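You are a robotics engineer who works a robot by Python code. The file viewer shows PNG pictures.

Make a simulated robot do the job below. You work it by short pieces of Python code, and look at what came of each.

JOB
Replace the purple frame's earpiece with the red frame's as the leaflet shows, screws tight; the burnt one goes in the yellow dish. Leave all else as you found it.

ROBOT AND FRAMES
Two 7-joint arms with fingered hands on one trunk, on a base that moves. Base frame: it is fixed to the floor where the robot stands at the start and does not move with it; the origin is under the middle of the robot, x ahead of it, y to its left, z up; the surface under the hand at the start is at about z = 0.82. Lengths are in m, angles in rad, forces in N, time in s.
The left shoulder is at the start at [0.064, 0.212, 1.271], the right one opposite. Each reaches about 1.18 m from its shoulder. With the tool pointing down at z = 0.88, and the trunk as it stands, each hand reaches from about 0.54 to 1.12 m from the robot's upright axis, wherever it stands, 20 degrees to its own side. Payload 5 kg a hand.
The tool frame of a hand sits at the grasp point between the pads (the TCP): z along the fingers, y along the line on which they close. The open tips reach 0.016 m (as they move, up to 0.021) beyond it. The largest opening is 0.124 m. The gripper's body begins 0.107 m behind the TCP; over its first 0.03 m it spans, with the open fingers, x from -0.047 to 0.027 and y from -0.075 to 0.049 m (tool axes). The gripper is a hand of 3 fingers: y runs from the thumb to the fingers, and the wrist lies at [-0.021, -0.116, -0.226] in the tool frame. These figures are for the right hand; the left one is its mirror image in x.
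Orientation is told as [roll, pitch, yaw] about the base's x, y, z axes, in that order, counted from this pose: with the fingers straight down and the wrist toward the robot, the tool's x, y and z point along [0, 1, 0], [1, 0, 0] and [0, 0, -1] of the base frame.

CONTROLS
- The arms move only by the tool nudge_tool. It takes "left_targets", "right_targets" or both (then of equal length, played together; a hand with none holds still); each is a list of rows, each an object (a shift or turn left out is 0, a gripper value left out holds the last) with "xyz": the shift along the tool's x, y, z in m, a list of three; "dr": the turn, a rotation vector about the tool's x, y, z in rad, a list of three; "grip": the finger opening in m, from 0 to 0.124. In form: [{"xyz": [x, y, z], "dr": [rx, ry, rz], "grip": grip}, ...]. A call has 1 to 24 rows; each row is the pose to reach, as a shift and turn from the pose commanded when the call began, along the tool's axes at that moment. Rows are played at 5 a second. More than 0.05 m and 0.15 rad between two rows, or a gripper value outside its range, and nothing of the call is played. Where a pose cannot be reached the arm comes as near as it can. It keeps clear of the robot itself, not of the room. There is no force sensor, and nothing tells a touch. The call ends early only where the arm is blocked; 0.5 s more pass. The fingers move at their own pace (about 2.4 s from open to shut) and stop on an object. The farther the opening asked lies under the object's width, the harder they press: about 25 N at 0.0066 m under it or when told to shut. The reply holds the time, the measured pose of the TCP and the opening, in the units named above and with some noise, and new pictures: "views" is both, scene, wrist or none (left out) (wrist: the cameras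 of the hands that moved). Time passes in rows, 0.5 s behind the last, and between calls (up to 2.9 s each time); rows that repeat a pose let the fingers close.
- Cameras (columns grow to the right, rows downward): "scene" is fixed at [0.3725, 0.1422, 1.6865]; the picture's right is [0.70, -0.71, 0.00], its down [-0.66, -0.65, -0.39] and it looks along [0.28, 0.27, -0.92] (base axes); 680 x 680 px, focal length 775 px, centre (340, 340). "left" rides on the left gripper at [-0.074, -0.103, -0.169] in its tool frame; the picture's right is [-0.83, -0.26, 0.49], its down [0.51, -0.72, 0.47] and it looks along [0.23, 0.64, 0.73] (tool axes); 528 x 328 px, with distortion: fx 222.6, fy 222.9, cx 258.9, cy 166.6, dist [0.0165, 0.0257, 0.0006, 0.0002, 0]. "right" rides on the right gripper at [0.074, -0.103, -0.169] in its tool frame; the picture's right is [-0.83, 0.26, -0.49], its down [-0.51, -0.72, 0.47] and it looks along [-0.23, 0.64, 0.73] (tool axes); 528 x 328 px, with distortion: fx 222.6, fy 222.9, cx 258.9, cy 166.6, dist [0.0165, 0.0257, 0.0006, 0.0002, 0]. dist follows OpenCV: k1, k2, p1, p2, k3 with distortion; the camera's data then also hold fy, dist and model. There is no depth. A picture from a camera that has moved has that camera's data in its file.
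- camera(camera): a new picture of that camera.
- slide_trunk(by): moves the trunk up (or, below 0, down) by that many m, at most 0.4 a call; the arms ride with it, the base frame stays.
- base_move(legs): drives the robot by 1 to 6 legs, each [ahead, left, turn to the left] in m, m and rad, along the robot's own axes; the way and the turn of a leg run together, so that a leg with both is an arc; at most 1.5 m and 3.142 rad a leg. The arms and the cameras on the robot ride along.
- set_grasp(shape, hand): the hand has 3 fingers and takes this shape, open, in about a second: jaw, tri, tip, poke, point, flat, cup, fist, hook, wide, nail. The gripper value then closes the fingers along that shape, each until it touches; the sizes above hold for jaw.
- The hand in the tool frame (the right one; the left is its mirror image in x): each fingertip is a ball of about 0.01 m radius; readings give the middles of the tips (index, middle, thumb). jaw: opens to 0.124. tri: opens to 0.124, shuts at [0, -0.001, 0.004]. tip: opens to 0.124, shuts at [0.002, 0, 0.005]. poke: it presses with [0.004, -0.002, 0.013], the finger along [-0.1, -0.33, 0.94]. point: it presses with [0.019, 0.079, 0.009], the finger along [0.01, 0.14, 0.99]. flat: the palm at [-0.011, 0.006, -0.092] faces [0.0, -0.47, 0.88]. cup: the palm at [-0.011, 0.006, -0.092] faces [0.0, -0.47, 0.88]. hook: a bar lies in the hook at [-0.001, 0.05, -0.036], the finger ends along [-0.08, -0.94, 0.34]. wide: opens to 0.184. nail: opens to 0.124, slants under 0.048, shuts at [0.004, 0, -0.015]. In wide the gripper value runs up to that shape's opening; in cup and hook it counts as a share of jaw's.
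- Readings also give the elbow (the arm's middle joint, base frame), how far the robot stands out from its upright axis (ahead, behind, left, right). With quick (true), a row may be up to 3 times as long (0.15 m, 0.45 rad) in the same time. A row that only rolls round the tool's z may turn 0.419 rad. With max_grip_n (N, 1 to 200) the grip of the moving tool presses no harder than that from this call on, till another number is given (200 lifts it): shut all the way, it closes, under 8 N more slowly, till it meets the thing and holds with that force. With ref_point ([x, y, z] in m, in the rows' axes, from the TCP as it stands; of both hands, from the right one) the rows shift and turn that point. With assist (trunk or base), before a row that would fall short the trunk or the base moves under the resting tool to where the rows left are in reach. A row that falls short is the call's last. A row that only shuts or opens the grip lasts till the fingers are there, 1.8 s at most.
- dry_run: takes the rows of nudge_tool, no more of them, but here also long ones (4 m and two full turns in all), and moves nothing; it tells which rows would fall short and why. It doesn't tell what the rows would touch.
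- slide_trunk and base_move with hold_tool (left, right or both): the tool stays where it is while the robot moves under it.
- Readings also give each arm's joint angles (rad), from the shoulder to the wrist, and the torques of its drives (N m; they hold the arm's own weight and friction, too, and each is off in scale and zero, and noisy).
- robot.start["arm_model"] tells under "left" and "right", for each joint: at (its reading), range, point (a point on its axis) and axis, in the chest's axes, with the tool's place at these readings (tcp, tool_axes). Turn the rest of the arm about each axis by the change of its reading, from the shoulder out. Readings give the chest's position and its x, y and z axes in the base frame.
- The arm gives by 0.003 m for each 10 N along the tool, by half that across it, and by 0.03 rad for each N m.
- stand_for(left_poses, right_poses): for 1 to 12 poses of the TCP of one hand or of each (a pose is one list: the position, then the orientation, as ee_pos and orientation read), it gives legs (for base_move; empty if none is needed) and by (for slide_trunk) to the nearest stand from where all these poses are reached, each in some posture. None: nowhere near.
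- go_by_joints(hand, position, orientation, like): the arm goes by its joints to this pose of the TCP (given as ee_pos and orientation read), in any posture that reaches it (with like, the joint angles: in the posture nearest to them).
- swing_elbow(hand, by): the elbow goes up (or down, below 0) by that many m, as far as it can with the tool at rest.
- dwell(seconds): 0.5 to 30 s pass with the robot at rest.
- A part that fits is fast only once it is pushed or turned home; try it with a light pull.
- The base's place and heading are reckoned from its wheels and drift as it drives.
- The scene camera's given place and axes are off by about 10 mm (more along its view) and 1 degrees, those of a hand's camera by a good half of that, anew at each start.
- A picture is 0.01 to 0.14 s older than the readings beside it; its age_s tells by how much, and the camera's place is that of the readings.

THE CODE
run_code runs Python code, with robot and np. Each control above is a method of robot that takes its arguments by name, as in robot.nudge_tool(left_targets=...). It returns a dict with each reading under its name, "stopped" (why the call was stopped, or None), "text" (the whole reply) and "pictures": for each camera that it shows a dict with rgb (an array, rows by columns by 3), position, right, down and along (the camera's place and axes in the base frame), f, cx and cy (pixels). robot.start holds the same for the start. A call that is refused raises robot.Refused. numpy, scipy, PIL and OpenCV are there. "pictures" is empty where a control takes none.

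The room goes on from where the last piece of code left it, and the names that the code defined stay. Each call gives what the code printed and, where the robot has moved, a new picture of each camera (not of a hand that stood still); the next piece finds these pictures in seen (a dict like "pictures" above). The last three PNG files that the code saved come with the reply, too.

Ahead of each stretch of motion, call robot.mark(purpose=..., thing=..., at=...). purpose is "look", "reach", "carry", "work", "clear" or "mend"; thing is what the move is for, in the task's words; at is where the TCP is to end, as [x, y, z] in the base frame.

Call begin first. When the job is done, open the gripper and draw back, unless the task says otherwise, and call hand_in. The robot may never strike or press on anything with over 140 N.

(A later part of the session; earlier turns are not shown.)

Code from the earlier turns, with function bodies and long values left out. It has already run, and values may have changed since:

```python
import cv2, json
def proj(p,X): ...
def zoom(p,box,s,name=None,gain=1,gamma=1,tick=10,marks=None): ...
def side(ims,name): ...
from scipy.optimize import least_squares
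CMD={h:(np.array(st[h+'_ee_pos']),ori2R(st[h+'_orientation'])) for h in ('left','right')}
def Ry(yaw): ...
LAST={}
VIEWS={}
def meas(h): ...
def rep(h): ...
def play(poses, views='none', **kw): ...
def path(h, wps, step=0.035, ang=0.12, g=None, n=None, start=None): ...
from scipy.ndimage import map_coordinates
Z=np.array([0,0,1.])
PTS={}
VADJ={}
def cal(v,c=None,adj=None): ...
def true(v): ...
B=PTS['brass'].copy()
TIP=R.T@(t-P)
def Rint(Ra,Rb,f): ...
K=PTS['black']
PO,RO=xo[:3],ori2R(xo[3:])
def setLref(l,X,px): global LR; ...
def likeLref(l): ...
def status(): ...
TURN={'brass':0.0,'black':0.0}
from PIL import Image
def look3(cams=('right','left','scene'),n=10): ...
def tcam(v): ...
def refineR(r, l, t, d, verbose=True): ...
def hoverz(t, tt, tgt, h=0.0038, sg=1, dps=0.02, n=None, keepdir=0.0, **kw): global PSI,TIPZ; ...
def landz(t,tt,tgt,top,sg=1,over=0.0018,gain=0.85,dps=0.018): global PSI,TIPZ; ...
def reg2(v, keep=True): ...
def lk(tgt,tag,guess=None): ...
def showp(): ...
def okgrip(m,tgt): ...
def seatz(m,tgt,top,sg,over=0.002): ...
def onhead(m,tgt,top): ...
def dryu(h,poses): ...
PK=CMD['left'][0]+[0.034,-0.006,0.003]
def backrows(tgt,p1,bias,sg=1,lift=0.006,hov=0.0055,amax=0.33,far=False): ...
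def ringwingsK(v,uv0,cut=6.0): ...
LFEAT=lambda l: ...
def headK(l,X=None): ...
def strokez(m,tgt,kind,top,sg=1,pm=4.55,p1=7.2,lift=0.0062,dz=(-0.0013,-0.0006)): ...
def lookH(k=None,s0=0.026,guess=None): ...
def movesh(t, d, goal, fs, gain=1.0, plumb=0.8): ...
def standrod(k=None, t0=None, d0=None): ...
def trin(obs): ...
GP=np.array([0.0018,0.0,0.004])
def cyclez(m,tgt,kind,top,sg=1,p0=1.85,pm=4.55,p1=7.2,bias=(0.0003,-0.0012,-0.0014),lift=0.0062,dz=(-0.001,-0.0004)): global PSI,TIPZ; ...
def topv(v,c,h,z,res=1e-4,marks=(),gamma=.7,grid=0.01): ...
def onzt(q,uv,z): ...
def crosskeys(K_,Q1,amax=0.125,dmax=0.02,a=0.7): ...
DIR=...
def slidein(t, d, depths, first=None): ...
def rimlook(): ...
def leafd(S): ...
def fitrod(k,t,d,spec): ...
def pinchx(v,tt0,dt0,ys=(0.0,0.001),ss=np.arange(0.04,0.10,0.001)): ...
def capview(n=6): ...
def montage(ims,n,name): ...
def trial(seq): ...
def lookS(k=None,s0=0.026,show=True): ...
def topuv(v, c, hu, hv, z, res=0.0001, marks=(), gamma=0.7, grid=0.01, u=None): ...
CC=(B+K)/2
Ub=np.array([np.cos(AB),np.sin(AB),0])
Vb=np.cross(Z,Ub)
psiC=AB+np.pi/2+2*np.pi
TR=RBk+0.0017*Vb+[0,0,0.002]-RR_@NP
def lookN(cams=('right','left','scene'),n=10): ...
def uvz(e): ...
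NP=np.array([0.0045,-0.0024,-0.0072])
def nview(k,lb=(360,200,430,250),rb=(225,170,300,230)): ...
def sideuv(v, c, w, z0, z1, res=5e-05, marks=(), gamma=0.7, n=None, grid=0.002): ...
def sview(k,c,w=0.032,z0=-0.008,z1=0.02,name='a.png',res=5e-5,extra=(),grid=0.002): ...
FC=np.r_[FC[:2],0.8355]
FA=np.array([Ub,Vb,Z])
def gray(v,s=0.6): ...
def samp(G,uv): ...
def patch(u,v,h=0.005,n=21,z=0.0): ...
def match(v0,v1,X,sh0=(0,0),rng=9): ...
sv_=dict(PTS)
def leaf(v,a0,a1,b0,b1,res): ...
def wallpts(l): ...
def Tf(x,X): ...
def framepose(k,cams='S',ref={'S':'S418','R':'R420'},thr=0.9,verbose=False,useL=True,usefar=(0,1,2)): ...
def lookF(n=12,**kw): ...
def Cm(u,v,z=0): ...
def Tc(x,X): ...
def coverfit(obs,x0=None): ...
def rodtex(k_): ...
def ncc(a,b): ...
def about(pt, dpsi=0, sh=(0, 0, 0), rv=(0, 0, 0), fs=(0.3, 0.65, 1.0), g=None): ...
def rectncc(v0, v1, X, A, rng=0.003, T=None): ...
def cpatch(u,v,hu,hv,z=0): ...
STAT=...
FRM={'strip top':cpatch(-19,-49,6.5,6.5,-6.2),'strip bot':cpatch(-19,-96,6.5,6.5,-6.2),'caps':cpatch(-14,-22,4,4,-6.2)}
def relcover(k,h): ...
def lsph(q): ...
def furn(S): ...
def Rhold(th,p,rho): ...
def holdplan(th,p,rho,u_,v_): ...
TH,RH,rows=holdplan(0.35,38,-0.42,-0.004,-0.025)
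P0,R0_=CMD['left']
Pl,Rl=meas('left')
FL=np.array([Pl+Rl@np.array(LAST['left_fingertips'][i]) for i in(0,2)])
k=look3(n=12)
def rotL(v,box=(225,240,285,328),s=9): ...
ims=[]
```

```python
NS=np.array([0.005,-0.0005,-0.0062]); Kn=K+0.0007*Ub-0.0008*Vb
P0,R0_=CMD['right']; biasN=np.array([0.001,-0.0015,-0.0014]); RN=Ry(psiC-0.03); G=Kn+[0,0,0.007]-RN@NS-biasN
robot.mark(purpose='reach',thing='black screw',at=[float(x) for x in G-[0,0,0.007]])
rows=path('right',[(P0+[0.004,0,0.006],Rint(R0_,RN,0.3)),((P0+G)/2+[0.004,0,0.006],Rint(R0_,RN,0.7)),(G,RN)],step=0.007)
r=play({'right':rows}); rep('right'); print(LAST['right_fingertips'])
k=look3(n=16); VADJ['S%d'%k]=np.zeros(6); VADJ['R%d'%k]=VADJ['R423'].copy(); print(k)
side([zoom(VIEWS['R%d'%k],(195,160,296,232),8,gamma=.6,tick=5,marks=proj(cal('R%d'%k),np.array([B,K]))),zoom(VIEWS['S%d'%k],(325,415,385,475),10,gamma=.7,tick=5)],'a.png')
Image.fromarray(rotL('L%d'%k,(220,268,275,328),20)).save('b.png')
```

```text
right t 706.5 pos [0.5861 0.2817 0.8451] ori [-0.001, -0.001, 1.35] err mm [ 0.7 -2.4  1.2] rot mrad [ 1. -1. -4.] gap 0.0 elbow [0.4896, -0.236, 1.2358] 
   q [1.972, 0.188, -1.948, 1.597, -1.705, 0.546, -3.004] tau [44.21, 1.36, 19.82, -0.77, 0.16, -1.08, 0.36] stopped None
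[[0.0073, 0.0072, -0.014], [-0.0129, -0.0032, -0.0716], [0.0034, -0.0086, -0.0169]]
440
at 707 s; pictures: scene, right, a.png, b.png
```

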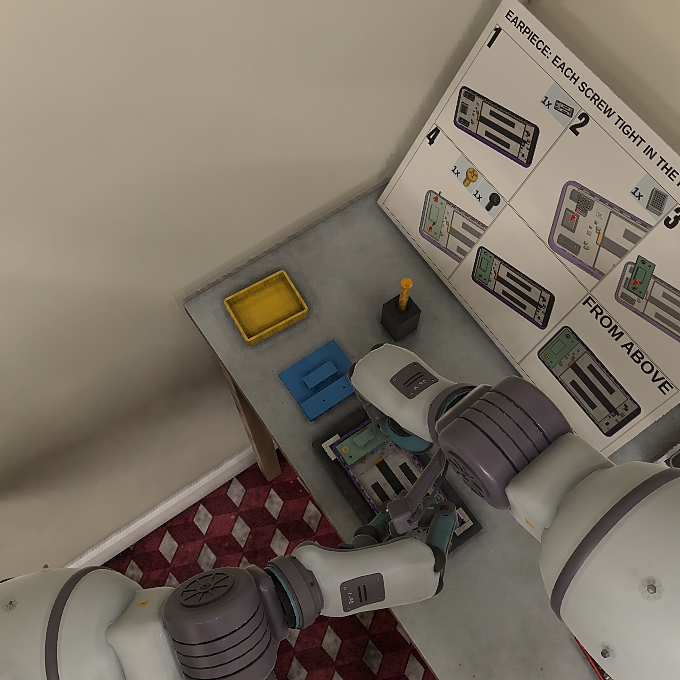

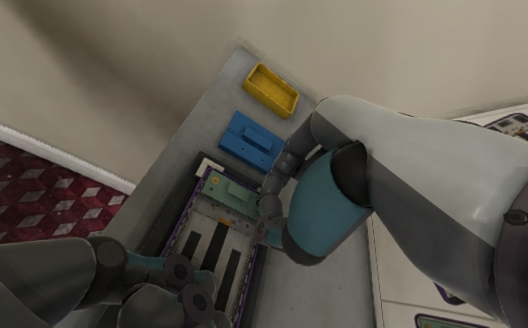

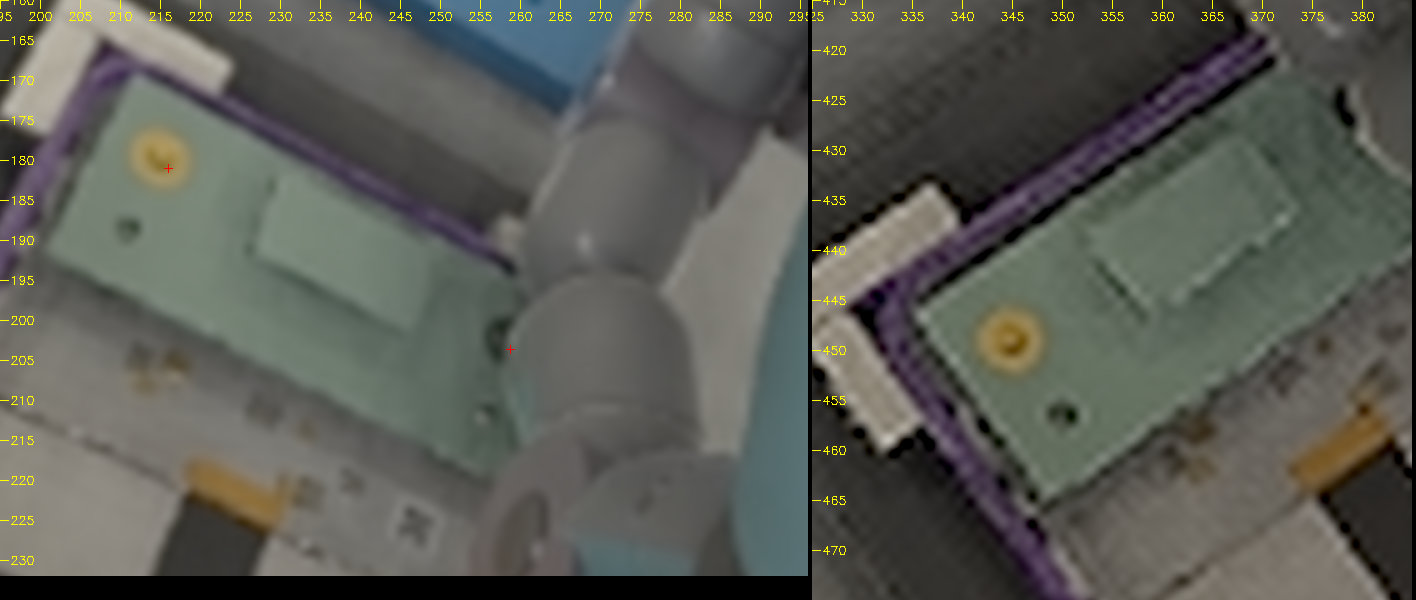

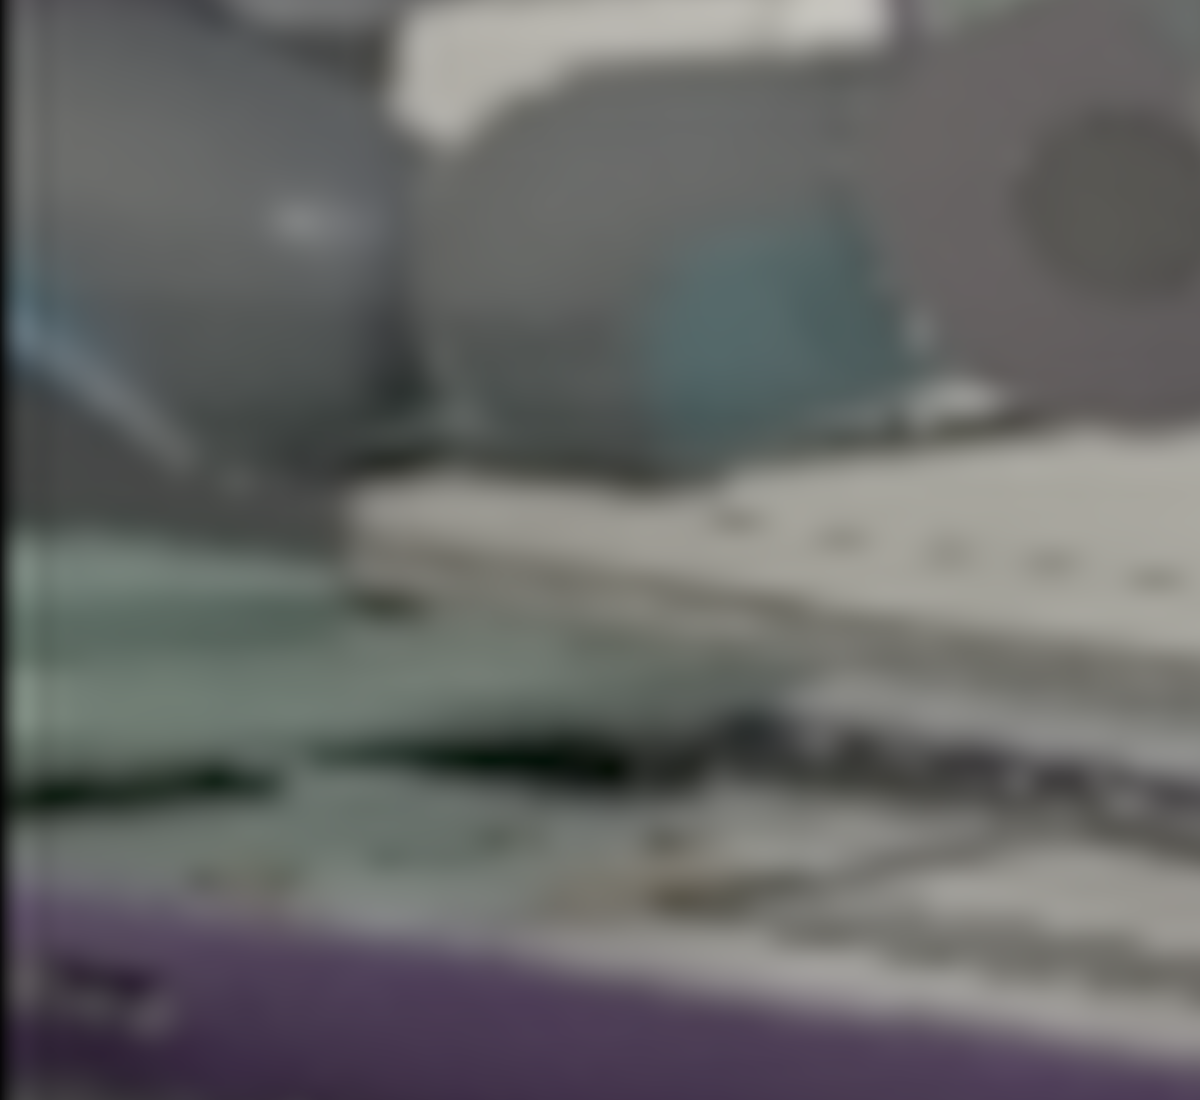

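```python
def relfit(v,items,ref='R423',zsig=0.0006,z0=None):
    # register a hand view by flat patches (given in the reference view's world)
    VADJ[v]=VADJ[ref].copy(); obs=[]
    if z0 is not None: VADJ[v][2]=z0
    for it in range(2):
        obs=[]
        for nm,X in items.items():
            s,c=rectncc(ref,v,X,FA[:2],rng=0.003 if it==0 else 0.001)
            if c>0.8: obs.append((nm,X.mean(0),proj(cal(v),X.mean(0)+np.array(s)*1e-3@FA[:2]),c))
        a0=VADJ[ref].copy()
        if z0 is not None: a0[2]=z0
        s=least_squares(lambda a:np.r_[np.concatenate([proj(cal(VIEWS[v],None,a),X)-uv for nm,X,uv,c in obs])/0.15,(a-a0)/np.array([2e-3,2e-3,zsig,1.5e-3,1.5e-3,3e-3])],VADJ[v],x_scale=1e-3,loss='soft_l1'); VADJ[v]=s.x
    print(v,[(o[0],o[3]) for o in obs],'rms %.2f'%(np.sqrt((s.fun[:-6]**2).mean())*.15),np.round(s.x*1e3,1))
ST2={**STAT,'brk near-bot':cpatch(-40,-128,5,7,-4.5),'dish':cpatch(-28,172,6,6,-5),'rest corner':cpatch(-35,53,5,5,-13.7)}
relfit('R440',ST2); P,R=true('R440')
for nm,X in {'corner':cpatch(-30,-15.5,2.5,2.5),'pin':cpatch(-24,-10,3,3),'ring':cpatch(-24,0,4.5,4.5),'block':cpatch(-11,-6,3,3,2),**FRM}.items(): print(nm,*rectncc('R423','R440',X,FA[:2],rng=0.002),*rectncc('S423','S440',X,FA[:2],rng=0.002))
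print('pinch - K',uvz(P+R@NS-K),np.round((P-CMD['right'][0])*1e3,1))
montage([topuv('R440',CC-0.0035*Vb,0.036,0.022,0.8417,1e-4,u=Ub,grid=0.005,marks=[B,K,PTS.get('pink',sv_['pink']),sv_['pinb']]),topuv('S440',CC-0.0035*Vb,0.036,0.022,0.8417,1e-4,u=Ub,grid=0.005,marks=[B,K,sv_['pink'],sv_['pinb']])],2,'a.png')
```

```text
R440 [('brk near-top', np.float64(0.99)), ('brk near-top2', np.float64(0.98)), ('hole1', np.float64(0.97)), ('holder corner', np.float64(0.98)), ('dish', np.float64(0.89)), ('rest corner', np.float64(0.96))] rms 0.19 [-0.  -0.4 -1.9 -1.1 -0.2  0.1]
corner [-0.4  0.1] 0.98 [-0.72 -0.2 ] 0.72
pin [-0.38 -0.21] 0.97 [-0.53 -0.74] 0.71
ring [1.39 3.42] 0.37 [-0.33 -0.65] 0.75
block [-0.1  -0.87] 0.88 [-0.02  0.25] 0.51
strip top [-0.64 -0.6 ] 0.99 [-0.63 -0.62] 0.99
strip bot [-3.21  4.45] 0.68 [7.87 2.27] 0.66
caps [-0.76 -0.34] 0.97 [-0.55 -0.6 ] 0.91
pinch - K [ 0.51 -2.16  7.68] [ 0.6 -2.8 -0.7]
at 707 s; pictures: a.png
```

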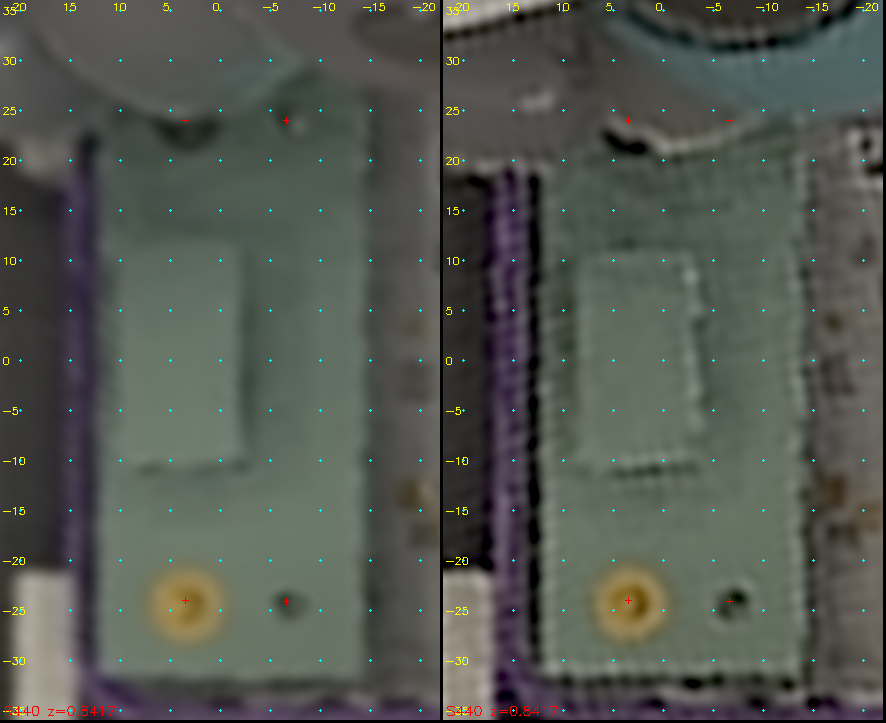

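```python
Kn=K-0.0005*Ub-0.0005*Vb; e=uvz(Kn+[0,0,0.0012]-(P+R@NS)); print(e)
rows=about(NS,-0.05,e,fs=(0.15,0.3,0.55,0.8,1.0),g=0.007)
r=play({'right':rows},max_grip_n=5); rep('right'); print(LAST['right_fingertips'])
def lookK(n=14):
    k=look3(n=n); VADJ['S%d'%k]=np.zeros(6); relfit('R%d'%k,ST2); P,R=true('R%d'%k); print(k,'pinch - screw',uvz(P+R@NS-Kn),np.round((P-CMD['right'][0])*1e3,1),LAST['right_fingertips'])
    side([zoom(VIEWS['R%d'%k],(235,175,296,225),11,gamma=.6,tick=5,marks=proj(cal('R%d'%k),np.array([Kn,Kn+[0,0,0.0024]]))),rotL('L%d'%k,(228,285,270,328),17)],'a.png'); return k,P,R
k,P,R=lookK()
```

```text
[-1.01  1.66 -6.48]
right t 708.1 pos [0.5862 0.2838 0.8377] ori [0.0, -0.002, 1.306] err mm [ 1.5 -1.9  0.3] rot mrad [ 2. -1.  2.] gap 0.0073 elbow [0.4898, -0.2336, 1.2342] 
   q [1.967, 0.182, -1.955, 1.602, -1.785, 0.545, -2.896] tau [44.7, 0.36, 19.63, -0.32, 0.19, -1.1, 0.42] stopped None
[[0.0049, 0.0132, -0.0132], [-0.0121, -0.0038, -0.0577], [0.0033, -0.0147, -0.0169]]
R441 [('brk near-top', np.float64(0.98)), ('brk near-top2', np.float64(0.96)), ('hole1', np.float64(0.95)), ('holder corner', np.float64(0.99)), ('dish', np.float64(0.85)), ('rest corner', np.float64(0.98))] rms 0.75 [-1.   0.6 -1.7 -0.6 -0.2 -6.1]
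441 pinch - screw [-0.51  1.31  0.56] [ 0.3 -1.4 -1.4] [[0.0049, 0.0132, -0.0132], [-0.0121, -0.0038, -0.0577], [0.0033, -0.0147, -0.0169]]
at 708 s; pictures: scene, right, a.png
```

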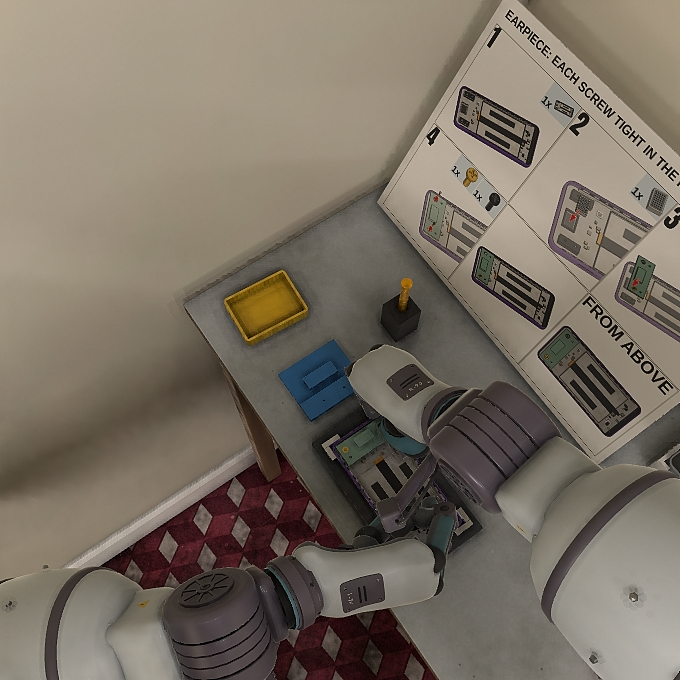

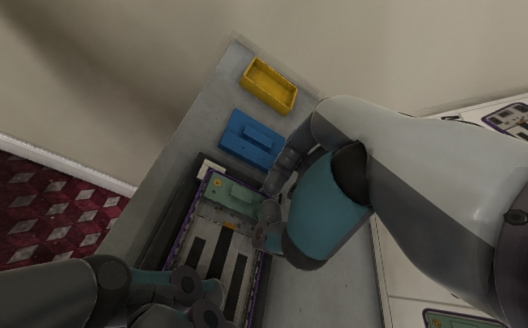

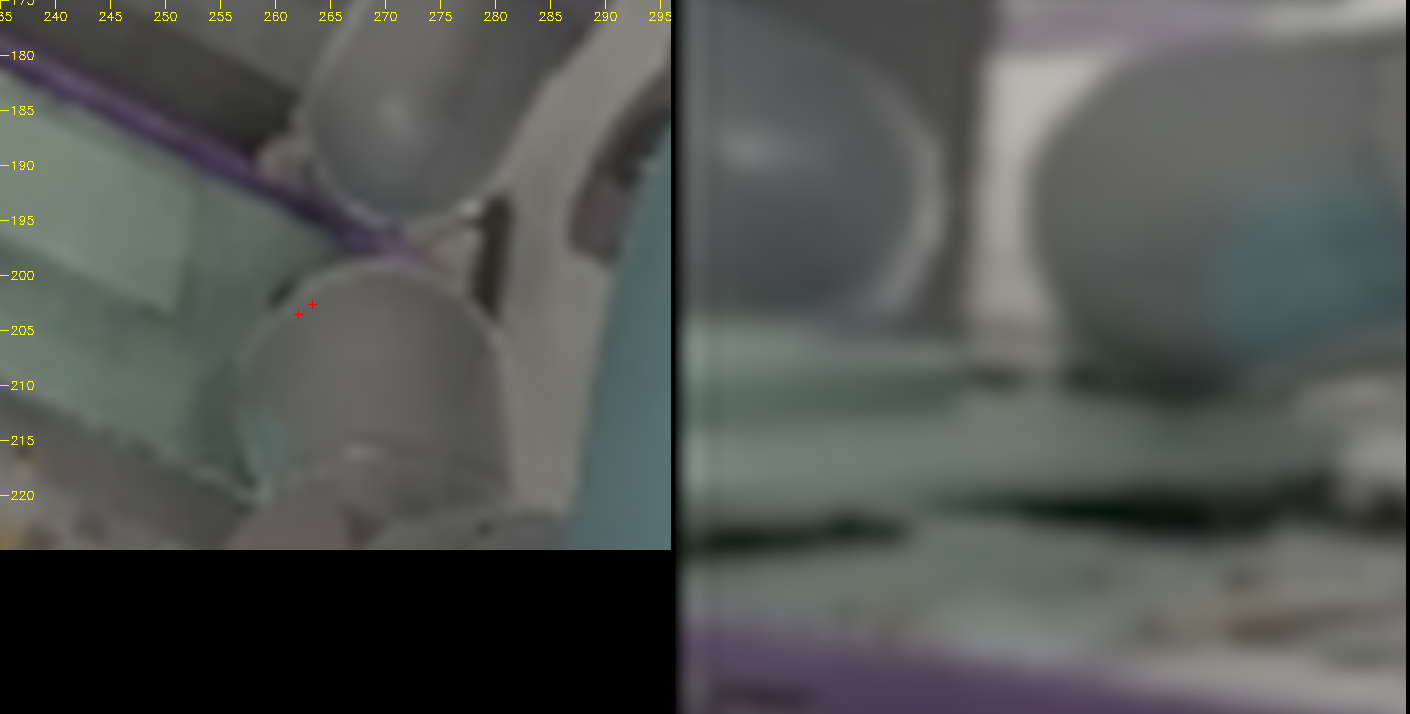

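```python
ST2.pop('dish')
rows=about(NS,0,(0.3,-0.4,-0.6),fs=(1.0,)); rows+=[(rows[0][0],rows[0][1],0.0)]*2
r=play({'right':rows},max_grip_n=5); rep('right'); k,P,R=lookK()
```

```text
right t 709.4 pos [0.5862 0.2848 0.8372] ori [0.0, -0.002, 1.306] err mm [ 1.3 -0.5  0.4] rot mrad [ 2. -1.  2.] gap 0.0 elbow [0.4898, -0.2336, 1.2342] 
   q [1.965, 0.182, -1.955, 1.599, -1.782, 0.543, -2.901] tau [43.09, -1.11, 18.85, -0.83, 0.39, -1.0, 0.36] stopped None
R442 [('brk near-top', np.float64(0.99)), ('brk near-top2', np.float64(0.98)), ('hole1', np.float64(0.96)), ('holder corner', np.float64(0.98)), ('rest corner', np.float64(0.98))] rms 0.15 [-0.1 -0.1 -1.5 -0.6 -0.1  0.9]
442 pinch - screw [0.74 1.2  0.25] [ 1.3 -1.3 -1.1] [[0.0066, 0.0078, -0.0154], [-0.0119, -0.0041, -0.0609], [0.0028, -0.0093, -0.0172]]
at 709 s; pictures: scene, right, a.png
```

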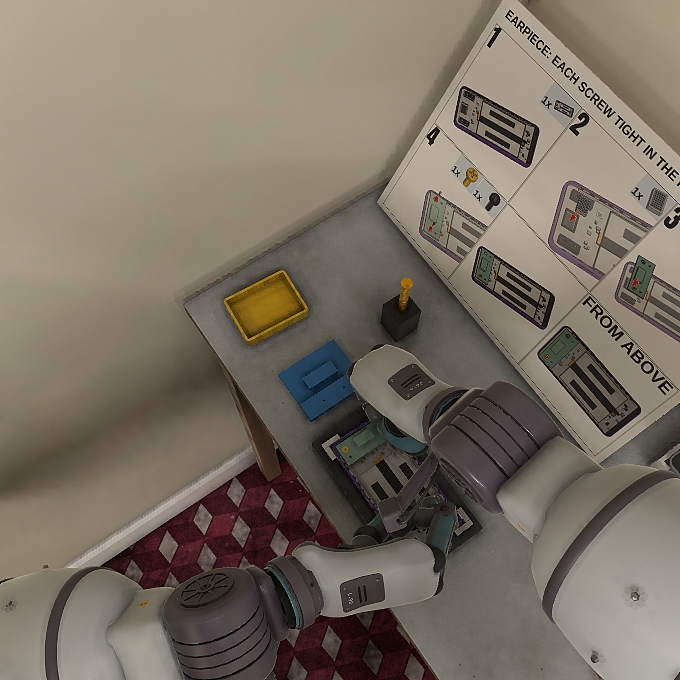

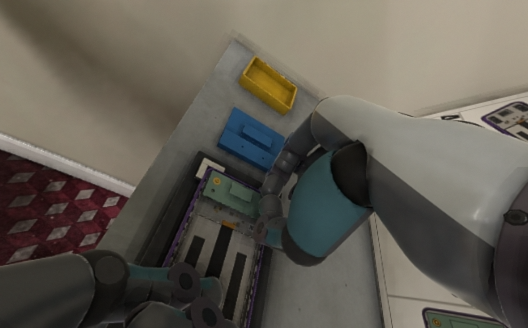

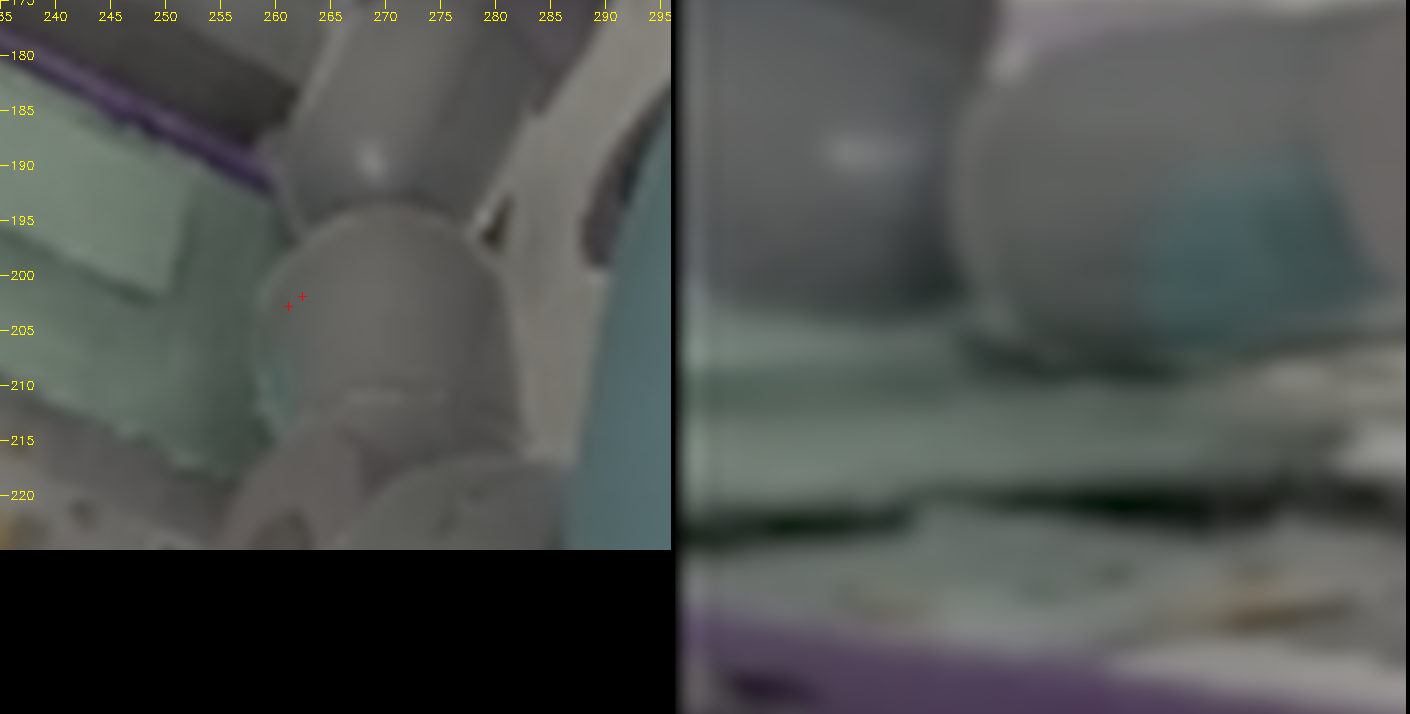

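```python
robot.mark(purpose='carry',thing='black screw',at=[float(x) for x in CMD['right'][0]+[0,0,0.006]])
r=play({'right':about(NS,0,(-0.2,-0.3,3.2),fs=(0.15,0.3,0.45,0.6,0.8,1.0))}); rep('right'); k,P,R=lookK(20)
```

```text
right t 711.1 pos [0.585  0.2837 0.8392] ori [0.0, -0.002, 1.306] err mm [ 0.3 -1.3 -0.8] rot mrad [ 2. -1.  2.] gap 0.0 elbow [0.4878, -0.2365, 1.2341] 
   q [1.969, 0.183, -1.955, 1.606, -1.784, 0.546, -2.894] tau [45.44, -0.15, 19.6, -0.44, 0.14, -1.06, 0.27] stopped None
R443 [('brk near-top', np.float64(0.97)), ('brk near-top2', np.float64(0.98)), ('hole1', np.float64(0.96)), ('holder corner', np.float64(0.99)), ('rest corner', np.float64(0.98))] rms 0.11 [-0.1 -0.2 -1.2 -0.  -0.2  2.9]
443 pinch - screw [-0.79  0.45  3.28] [-0.1 -1.5 -1.2] [[0.0066, 0.0078, -0.0154], [-0.0108, -0.0033, -0.0693], [0.0028, -0.0093, -0.0172]]
at 711 s; pictures: scene, a.png
```

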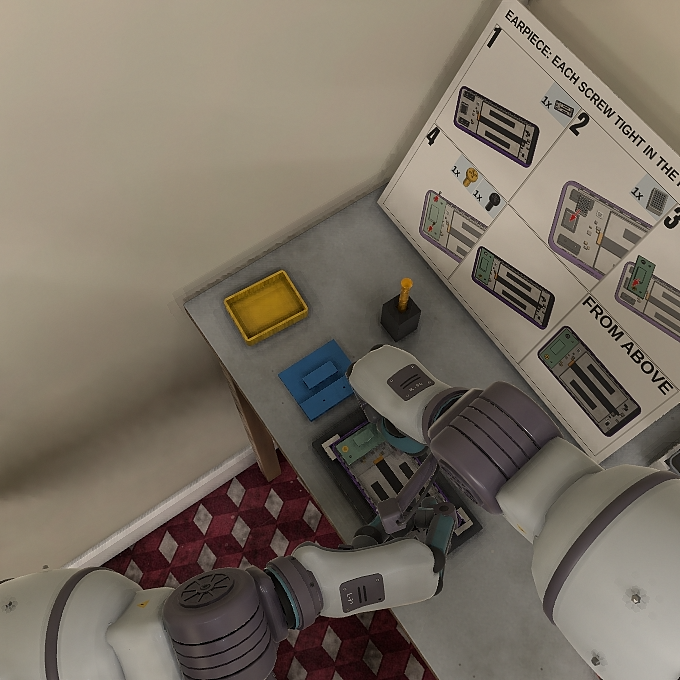

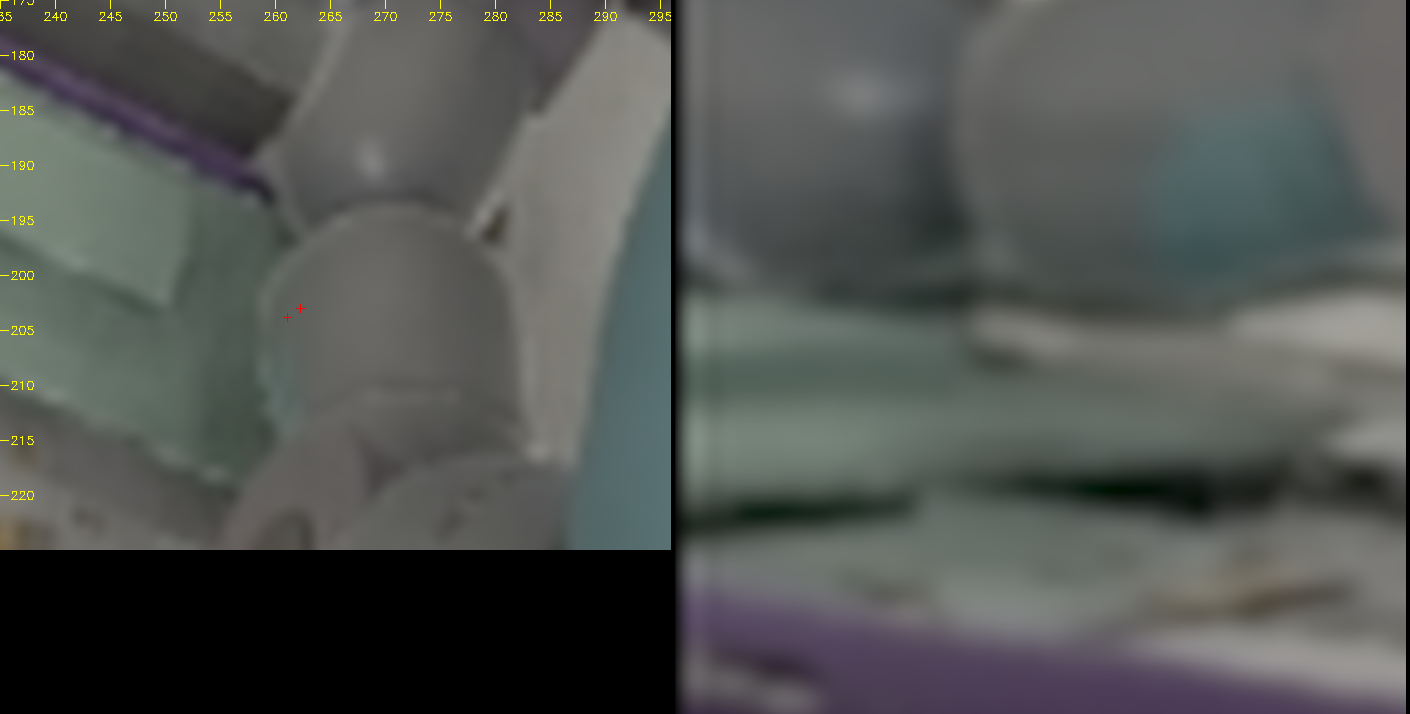

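```python
def overlayL(v,box,s,pts,cols):
    im=zoom(VIEWS[v],box,s,gamma=.55,tick=0); q=cal(v)
    for X,c in zip(pts,cols):
        uv=(proj(q,X)-box[:2])*s; cv2.polylines(im,[np.round(uv).astype(np.int32)],True,c,1)
    return np.ascontiguousarray(np.rot90(im,-1))
sh=-0.0005*Ub-0.0003*Vb; tt_=np.arange(16)*np.pi/8
pts=[np.array([Cm(a,b) for a,b in((-31,9.4),(31,9.4),(31,-16.7),(-31,-16.7))])+sh,np.array([Cm(a,b,3) for a,b in((-11,4.9),(11,4.9),(11,-7),(-11,-7))])+sh,np.array([Cm(24+3.2*np.cos(t),3.2*np.sin(t)) for t in tt_])+sh,np.array([Cm(24+1.55*np.cos(t),1.55*np.sin(t),2.4) for t in tt_])+sh]
ims=[]
for k_ in(440,441,443):
    VADJ['L%d'%k_]=np.zeros(6); ims.append(overlayL('L%d'%k_,(232,286,266,328),12,pts,[(0,255,0),(0,255,255),(255,0,0),(255,0,255)]))
    ims.append(rotL('L%d'%k_,(232,286,266,328),12))
montage(ims[::2]+ims[1::2],3,'a.png'); print(cal('L443')['position'])
```

```text
[0.336  0.1822 0.8735]
at 711 s; pictures: a.png
```

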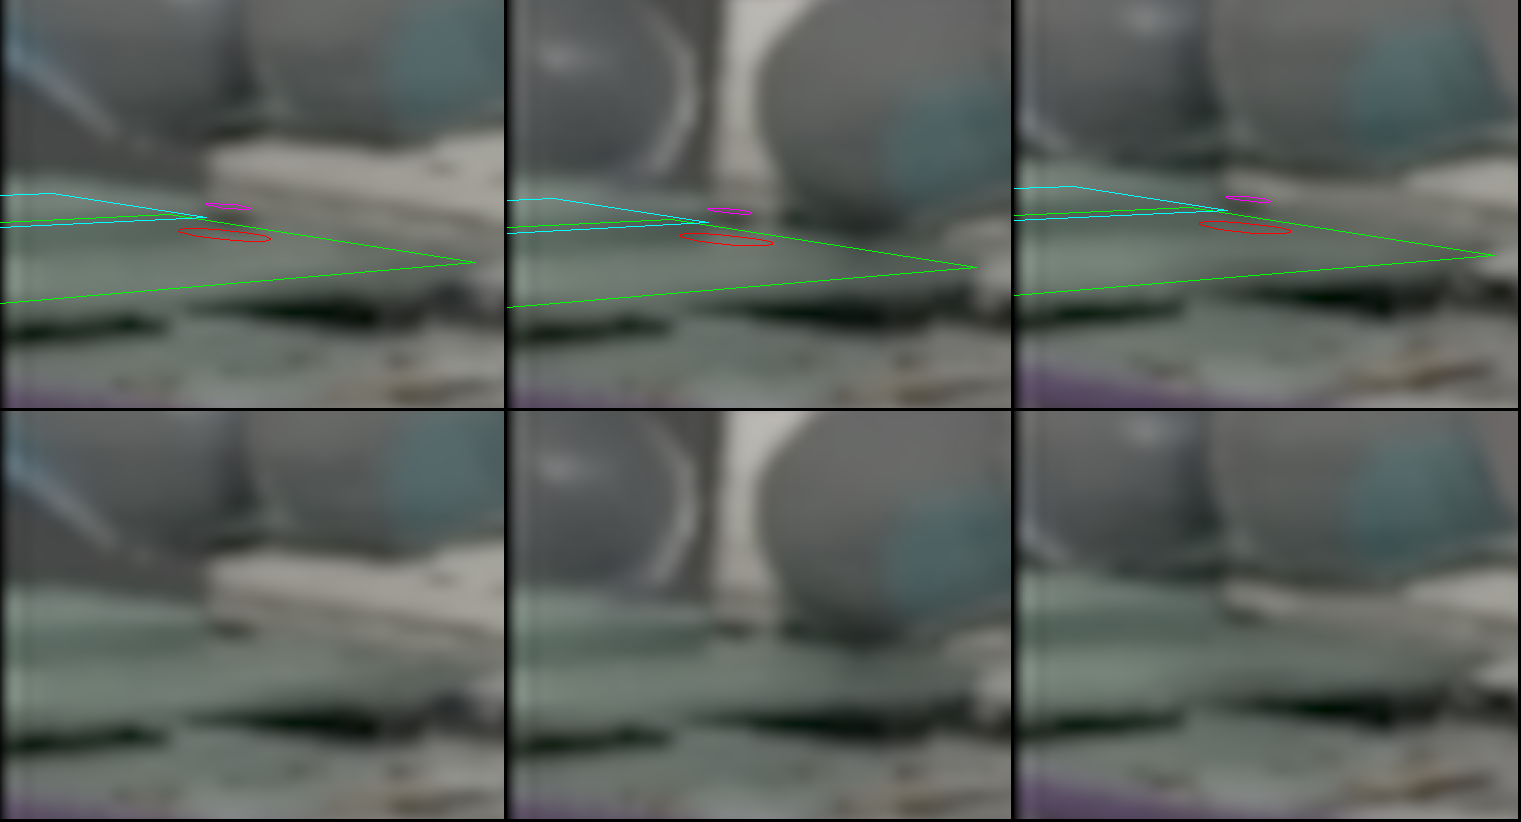

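```python
r=play({'right':about(NS,0,(0,0,10),fs=(0.15,0.4,0.7,1.0))}); rep('right')
k=look3(n=30); VADJ['S%d'%k]=np.zeros(6); relfit('R%d'%k,ST2); print(LAST['right_fingertips'])
side([zoom(VIEWS['R%d'%k],(235,185,285,230),12,gamma=.6,tick=5,marks=proj(cal('R%d'%k),np.array([Kn]))),rotL('L%d'%k,(224,288,264,328),20)],'a.png')
Image.fromarray(zoom(VIEWS['S%d'%k],(300,380,420,500),8,gamma=.7)).save('b.png')
```

```text
right t 712.5 pos [0.5857 0.283  0.85  ] ori [0.0, -0.002, 1.306] err mm [ 1. -2.  0.] rot mrad [ 2. -1.  2.] gap 0.0 elbow [0.4877, -0.2379, 1.2422] 
   q [1.995, 0.185, -1.958, 1.618, -1.766, 0.545, -2.89] tau [43.3, -0.02, 18.68, -1.2, 0.11, -1.04, 0.19] stopped None
R444 [('brk near-top', np.float64(0.99)), ('brk near-top2', np.float64(0.99)), ('hole1', np.float64(0.95)), ('holder corner', np.float64(0.99)), ('rest corner', np.float64(0.95))] rms 0.14 [-1.1 -0.1 -1.5 -0.4 -0.1  1.4]
[[0.0066, 0.0078, -0.0154], [-0.0108, -0.0033, -0.0693], [0.0028, -0.0093, -0.0172]]
at 713 s; pictures: scene, right, a.png, b.png
```

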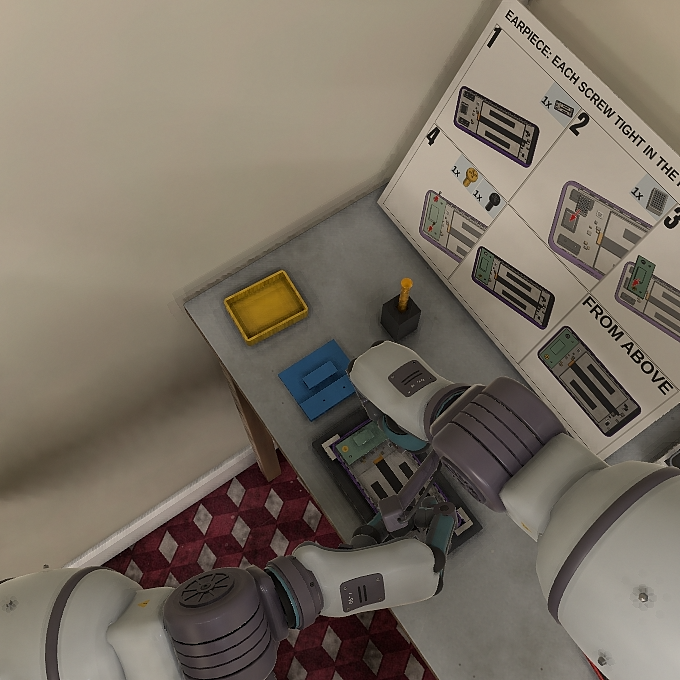

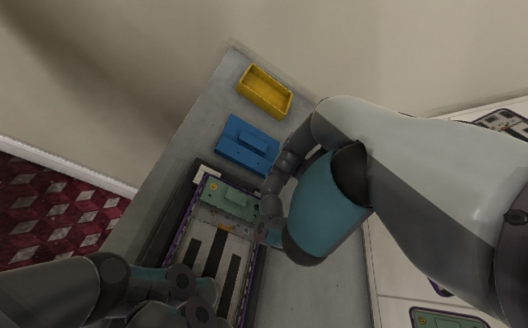

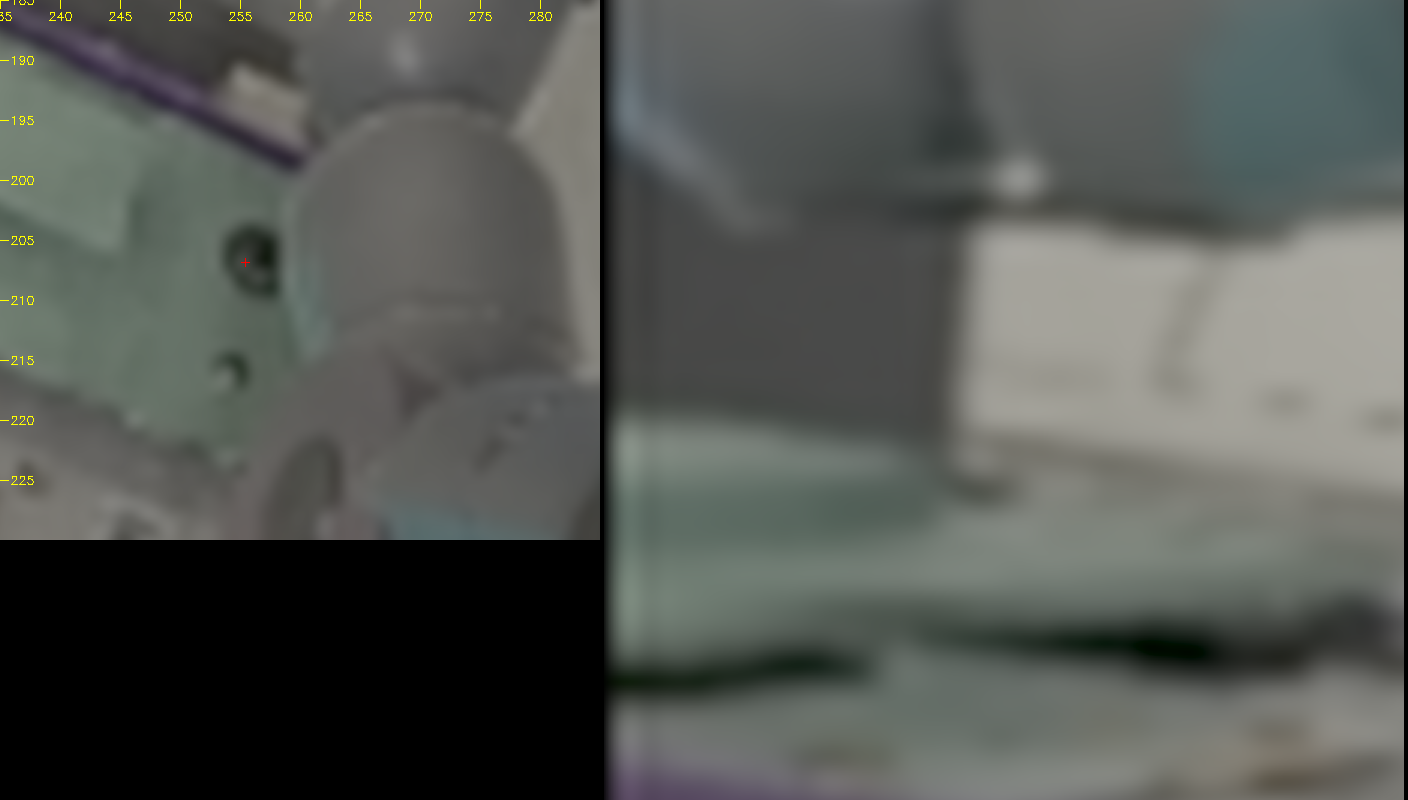

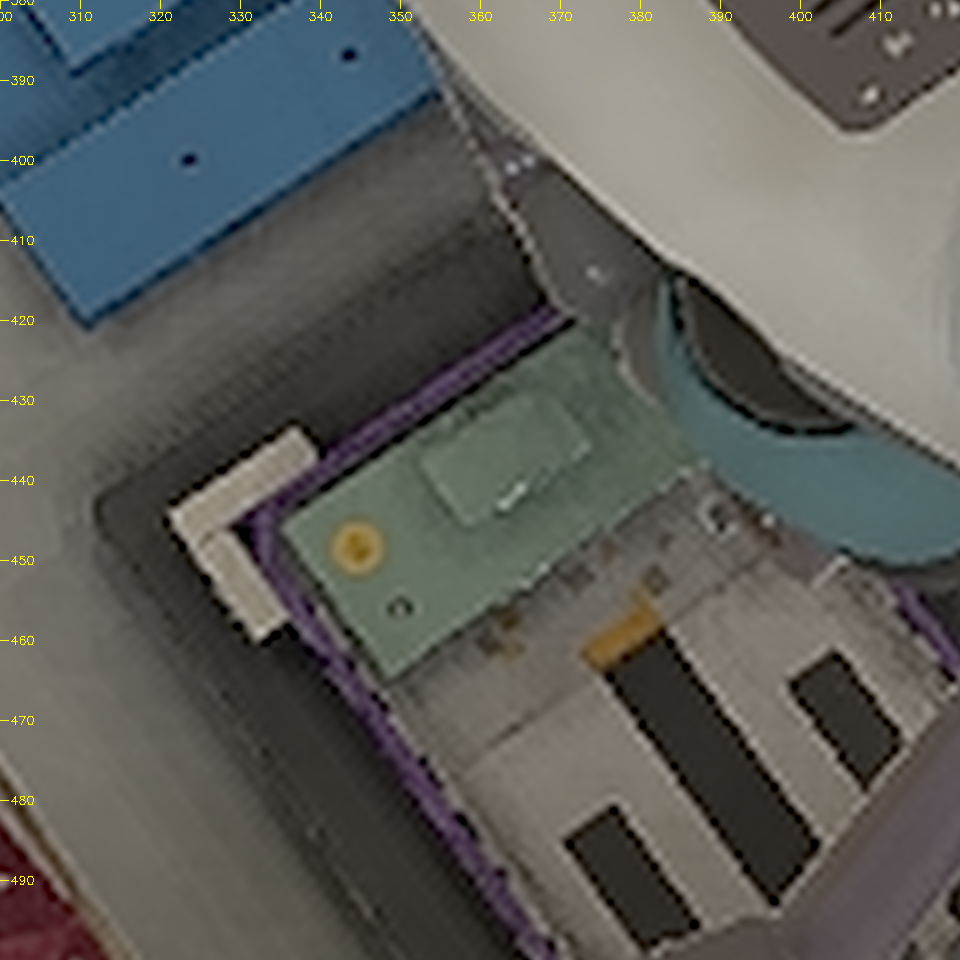

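```python
import inspect
status(); print(LAST.get('text')); print(CMD); print(list(PTS.keys()), list(sv_.keys())); print(TURN)
import os; print(os.getcwd(), len(os.listdir('.')))
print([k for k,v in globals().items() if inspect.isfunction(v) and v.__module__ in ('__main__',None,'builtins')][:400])
```

```text
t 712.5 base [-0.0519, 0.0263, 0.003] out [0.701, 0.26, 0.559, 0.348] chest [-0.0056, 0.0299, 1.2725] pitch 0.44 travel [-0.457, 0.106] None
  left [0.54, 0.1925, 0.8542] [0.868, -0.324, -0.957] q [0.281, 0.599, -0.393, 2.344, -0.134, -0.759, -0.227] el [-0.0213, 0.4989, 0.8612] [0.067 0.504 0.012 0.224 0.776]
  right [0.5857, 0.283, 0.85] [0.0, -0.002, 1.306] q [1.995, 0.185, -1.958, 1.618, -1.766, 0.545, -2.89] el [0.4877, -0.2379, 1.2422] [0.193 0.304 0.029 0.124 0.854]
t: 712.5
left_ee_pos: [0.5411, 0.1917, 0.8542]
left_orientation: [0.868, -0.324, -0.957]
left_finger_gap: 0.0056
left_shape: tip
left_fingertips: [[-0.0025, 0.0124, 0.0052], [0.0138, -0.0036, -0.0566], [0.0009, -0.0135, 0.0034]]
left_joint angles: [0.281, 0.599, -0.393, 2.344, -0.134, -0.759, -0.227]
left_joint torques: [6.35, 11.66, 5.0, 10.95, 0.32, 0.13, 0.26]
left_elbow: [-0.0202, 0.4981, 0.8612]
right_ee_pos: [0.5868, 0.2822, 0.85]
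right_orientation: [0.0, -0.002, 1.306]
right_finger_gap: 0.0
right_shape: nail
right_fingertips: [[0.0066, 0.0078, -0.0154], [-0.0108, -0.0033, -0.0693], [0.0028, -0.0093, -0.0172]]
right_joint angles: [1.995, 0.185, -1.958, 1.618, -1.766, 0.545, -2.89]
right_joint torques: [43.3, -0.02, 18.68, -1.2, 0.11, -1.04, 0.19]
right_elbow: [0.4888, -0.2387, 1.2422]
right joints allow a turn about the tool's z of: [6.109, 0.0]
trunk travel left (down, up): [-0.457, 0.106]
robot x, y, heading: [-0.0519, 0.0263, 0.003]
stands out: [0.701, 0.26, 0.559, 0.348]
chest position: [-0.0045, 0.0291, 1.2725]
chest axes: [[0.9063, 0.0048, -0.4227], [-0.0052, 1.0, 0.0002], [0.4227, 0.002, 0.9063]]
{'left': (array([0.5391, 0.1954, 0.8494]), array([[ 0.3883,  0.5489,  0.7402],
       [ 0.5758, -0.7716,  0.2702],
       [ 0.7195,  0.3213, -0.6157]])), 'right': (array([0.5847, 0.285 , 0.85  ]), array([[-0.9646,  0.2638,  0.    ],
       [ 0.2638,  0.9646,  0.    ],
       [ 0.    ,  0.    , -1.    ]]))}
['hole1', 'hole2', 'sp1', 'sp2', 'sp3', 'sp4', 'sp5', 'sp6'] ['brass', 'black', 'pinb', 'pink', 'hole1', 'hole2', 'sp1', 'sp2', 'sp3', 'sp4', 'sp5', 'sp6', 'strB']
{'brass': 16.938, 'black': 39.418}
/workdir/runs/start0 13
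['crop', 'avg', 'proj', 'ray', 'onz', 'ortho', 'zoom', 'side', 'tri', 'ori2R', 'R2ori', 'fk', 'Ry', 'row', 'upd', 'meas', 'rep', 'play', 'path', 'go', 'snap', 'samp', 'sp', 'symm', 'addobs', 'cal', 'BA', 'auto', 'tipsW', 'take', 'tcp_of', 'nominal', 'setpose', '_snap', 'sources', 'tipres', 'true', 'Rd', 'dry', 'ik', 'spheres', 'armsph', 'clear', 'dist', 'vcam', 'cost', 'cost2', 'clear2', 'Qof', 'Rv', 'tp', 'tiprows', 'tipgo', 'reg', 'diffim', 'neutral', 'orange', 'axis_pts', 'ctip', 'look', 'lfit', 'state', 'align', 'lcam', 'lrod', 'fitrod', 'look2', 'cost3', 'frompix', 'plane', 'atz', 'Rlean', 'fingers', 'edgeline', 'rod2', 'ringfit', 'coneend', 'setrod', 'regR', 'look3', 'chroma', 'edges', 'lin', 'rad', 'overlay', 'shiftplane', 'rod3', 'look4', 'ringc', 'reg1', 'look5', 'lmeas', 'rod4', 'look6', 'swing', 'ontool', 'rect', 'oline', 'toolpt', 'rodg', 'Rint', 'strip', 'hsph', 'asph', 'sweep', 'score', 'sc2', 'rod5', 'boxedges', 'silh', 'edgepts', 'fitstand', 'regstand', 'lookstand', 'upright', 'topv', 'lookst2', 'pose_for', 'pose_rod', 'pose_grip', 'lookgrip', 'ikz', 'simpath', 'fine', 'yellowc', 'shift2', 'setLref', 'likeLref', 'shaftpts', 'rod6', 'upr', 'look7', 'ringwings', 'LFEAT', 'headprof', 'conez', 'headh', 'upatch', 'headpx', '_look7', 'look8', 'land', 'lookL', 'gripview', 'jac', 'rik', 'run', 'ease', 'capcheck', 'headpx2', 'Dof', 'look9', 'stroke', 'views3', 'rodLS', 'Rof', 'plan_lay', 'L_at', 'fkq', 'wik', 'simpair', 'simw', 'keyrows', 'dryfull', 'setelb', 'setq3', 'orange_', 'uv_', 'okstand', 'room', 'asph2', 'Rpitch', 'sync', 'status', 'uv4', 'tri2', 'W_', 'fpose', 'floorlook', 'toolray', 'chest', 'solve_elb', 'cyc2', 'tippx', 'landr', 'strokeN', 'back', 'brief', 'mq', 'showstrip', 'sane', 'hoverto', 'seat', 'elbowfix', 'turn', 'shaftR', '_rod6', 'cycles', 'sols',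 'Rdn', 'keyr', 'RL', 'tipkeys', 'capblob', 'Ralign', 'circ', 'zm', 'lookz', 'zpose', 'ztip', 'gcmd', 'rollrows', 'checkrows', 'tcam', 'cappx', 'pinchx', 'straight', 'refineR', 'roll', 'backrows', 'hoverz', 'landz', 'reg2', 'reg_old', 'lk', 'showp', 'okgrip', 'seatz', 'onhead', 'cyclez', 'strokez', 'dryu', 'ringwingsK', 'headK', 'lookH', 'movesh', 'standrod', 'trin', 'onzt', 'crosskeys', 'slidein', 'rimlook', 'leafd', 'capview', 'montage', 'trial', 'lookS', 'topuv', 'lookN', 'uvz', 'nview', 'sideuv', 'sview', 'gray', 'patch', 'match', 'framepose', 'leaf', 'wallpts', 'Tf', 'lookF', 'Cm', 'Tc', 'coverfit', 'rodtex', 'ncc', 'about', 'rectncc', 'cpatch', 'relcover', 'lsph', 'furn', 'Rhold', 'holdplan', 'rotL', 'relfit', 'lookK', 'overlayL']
at 713 s; pictures: none, as the robot has not moved
```

```python
print(RO,PO,PK,TH,RH, GP,TIP,DIR)
print('cam at PK',PK+RO@np.array([-0.074,-0.103,-0.169]),'cam at PO',PO+RO@np.array([-0.074,-0.103,-0.169]))
```

```text
[[ 0.2422  0.404   0.8821]
 [ 0.9455  0.1059 -0.3081]
 [-0.2179  0.9086 -0.3563]] [0.6199 0.3891 0.9013] [0.6539 0.3831 0.9043] [0.5391 0.1954 0.8509] [[ 0.3883  0.5489  0.7402]
 [ 0.5758 -0.7716  0.2702]
 [ 0.7195  0.3213 -0.6157]] [0.0018 0.     0.004 ] [ 0.     -0.0042  0.0847] [-0.0148 -0.0668  0.9977]
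cam at PK [0.4453 0.3543 0.887 ] cam at PO [0.4113 0.3603 0.884 ]
at 713 s; pictures: none, as the robot has not moved
```

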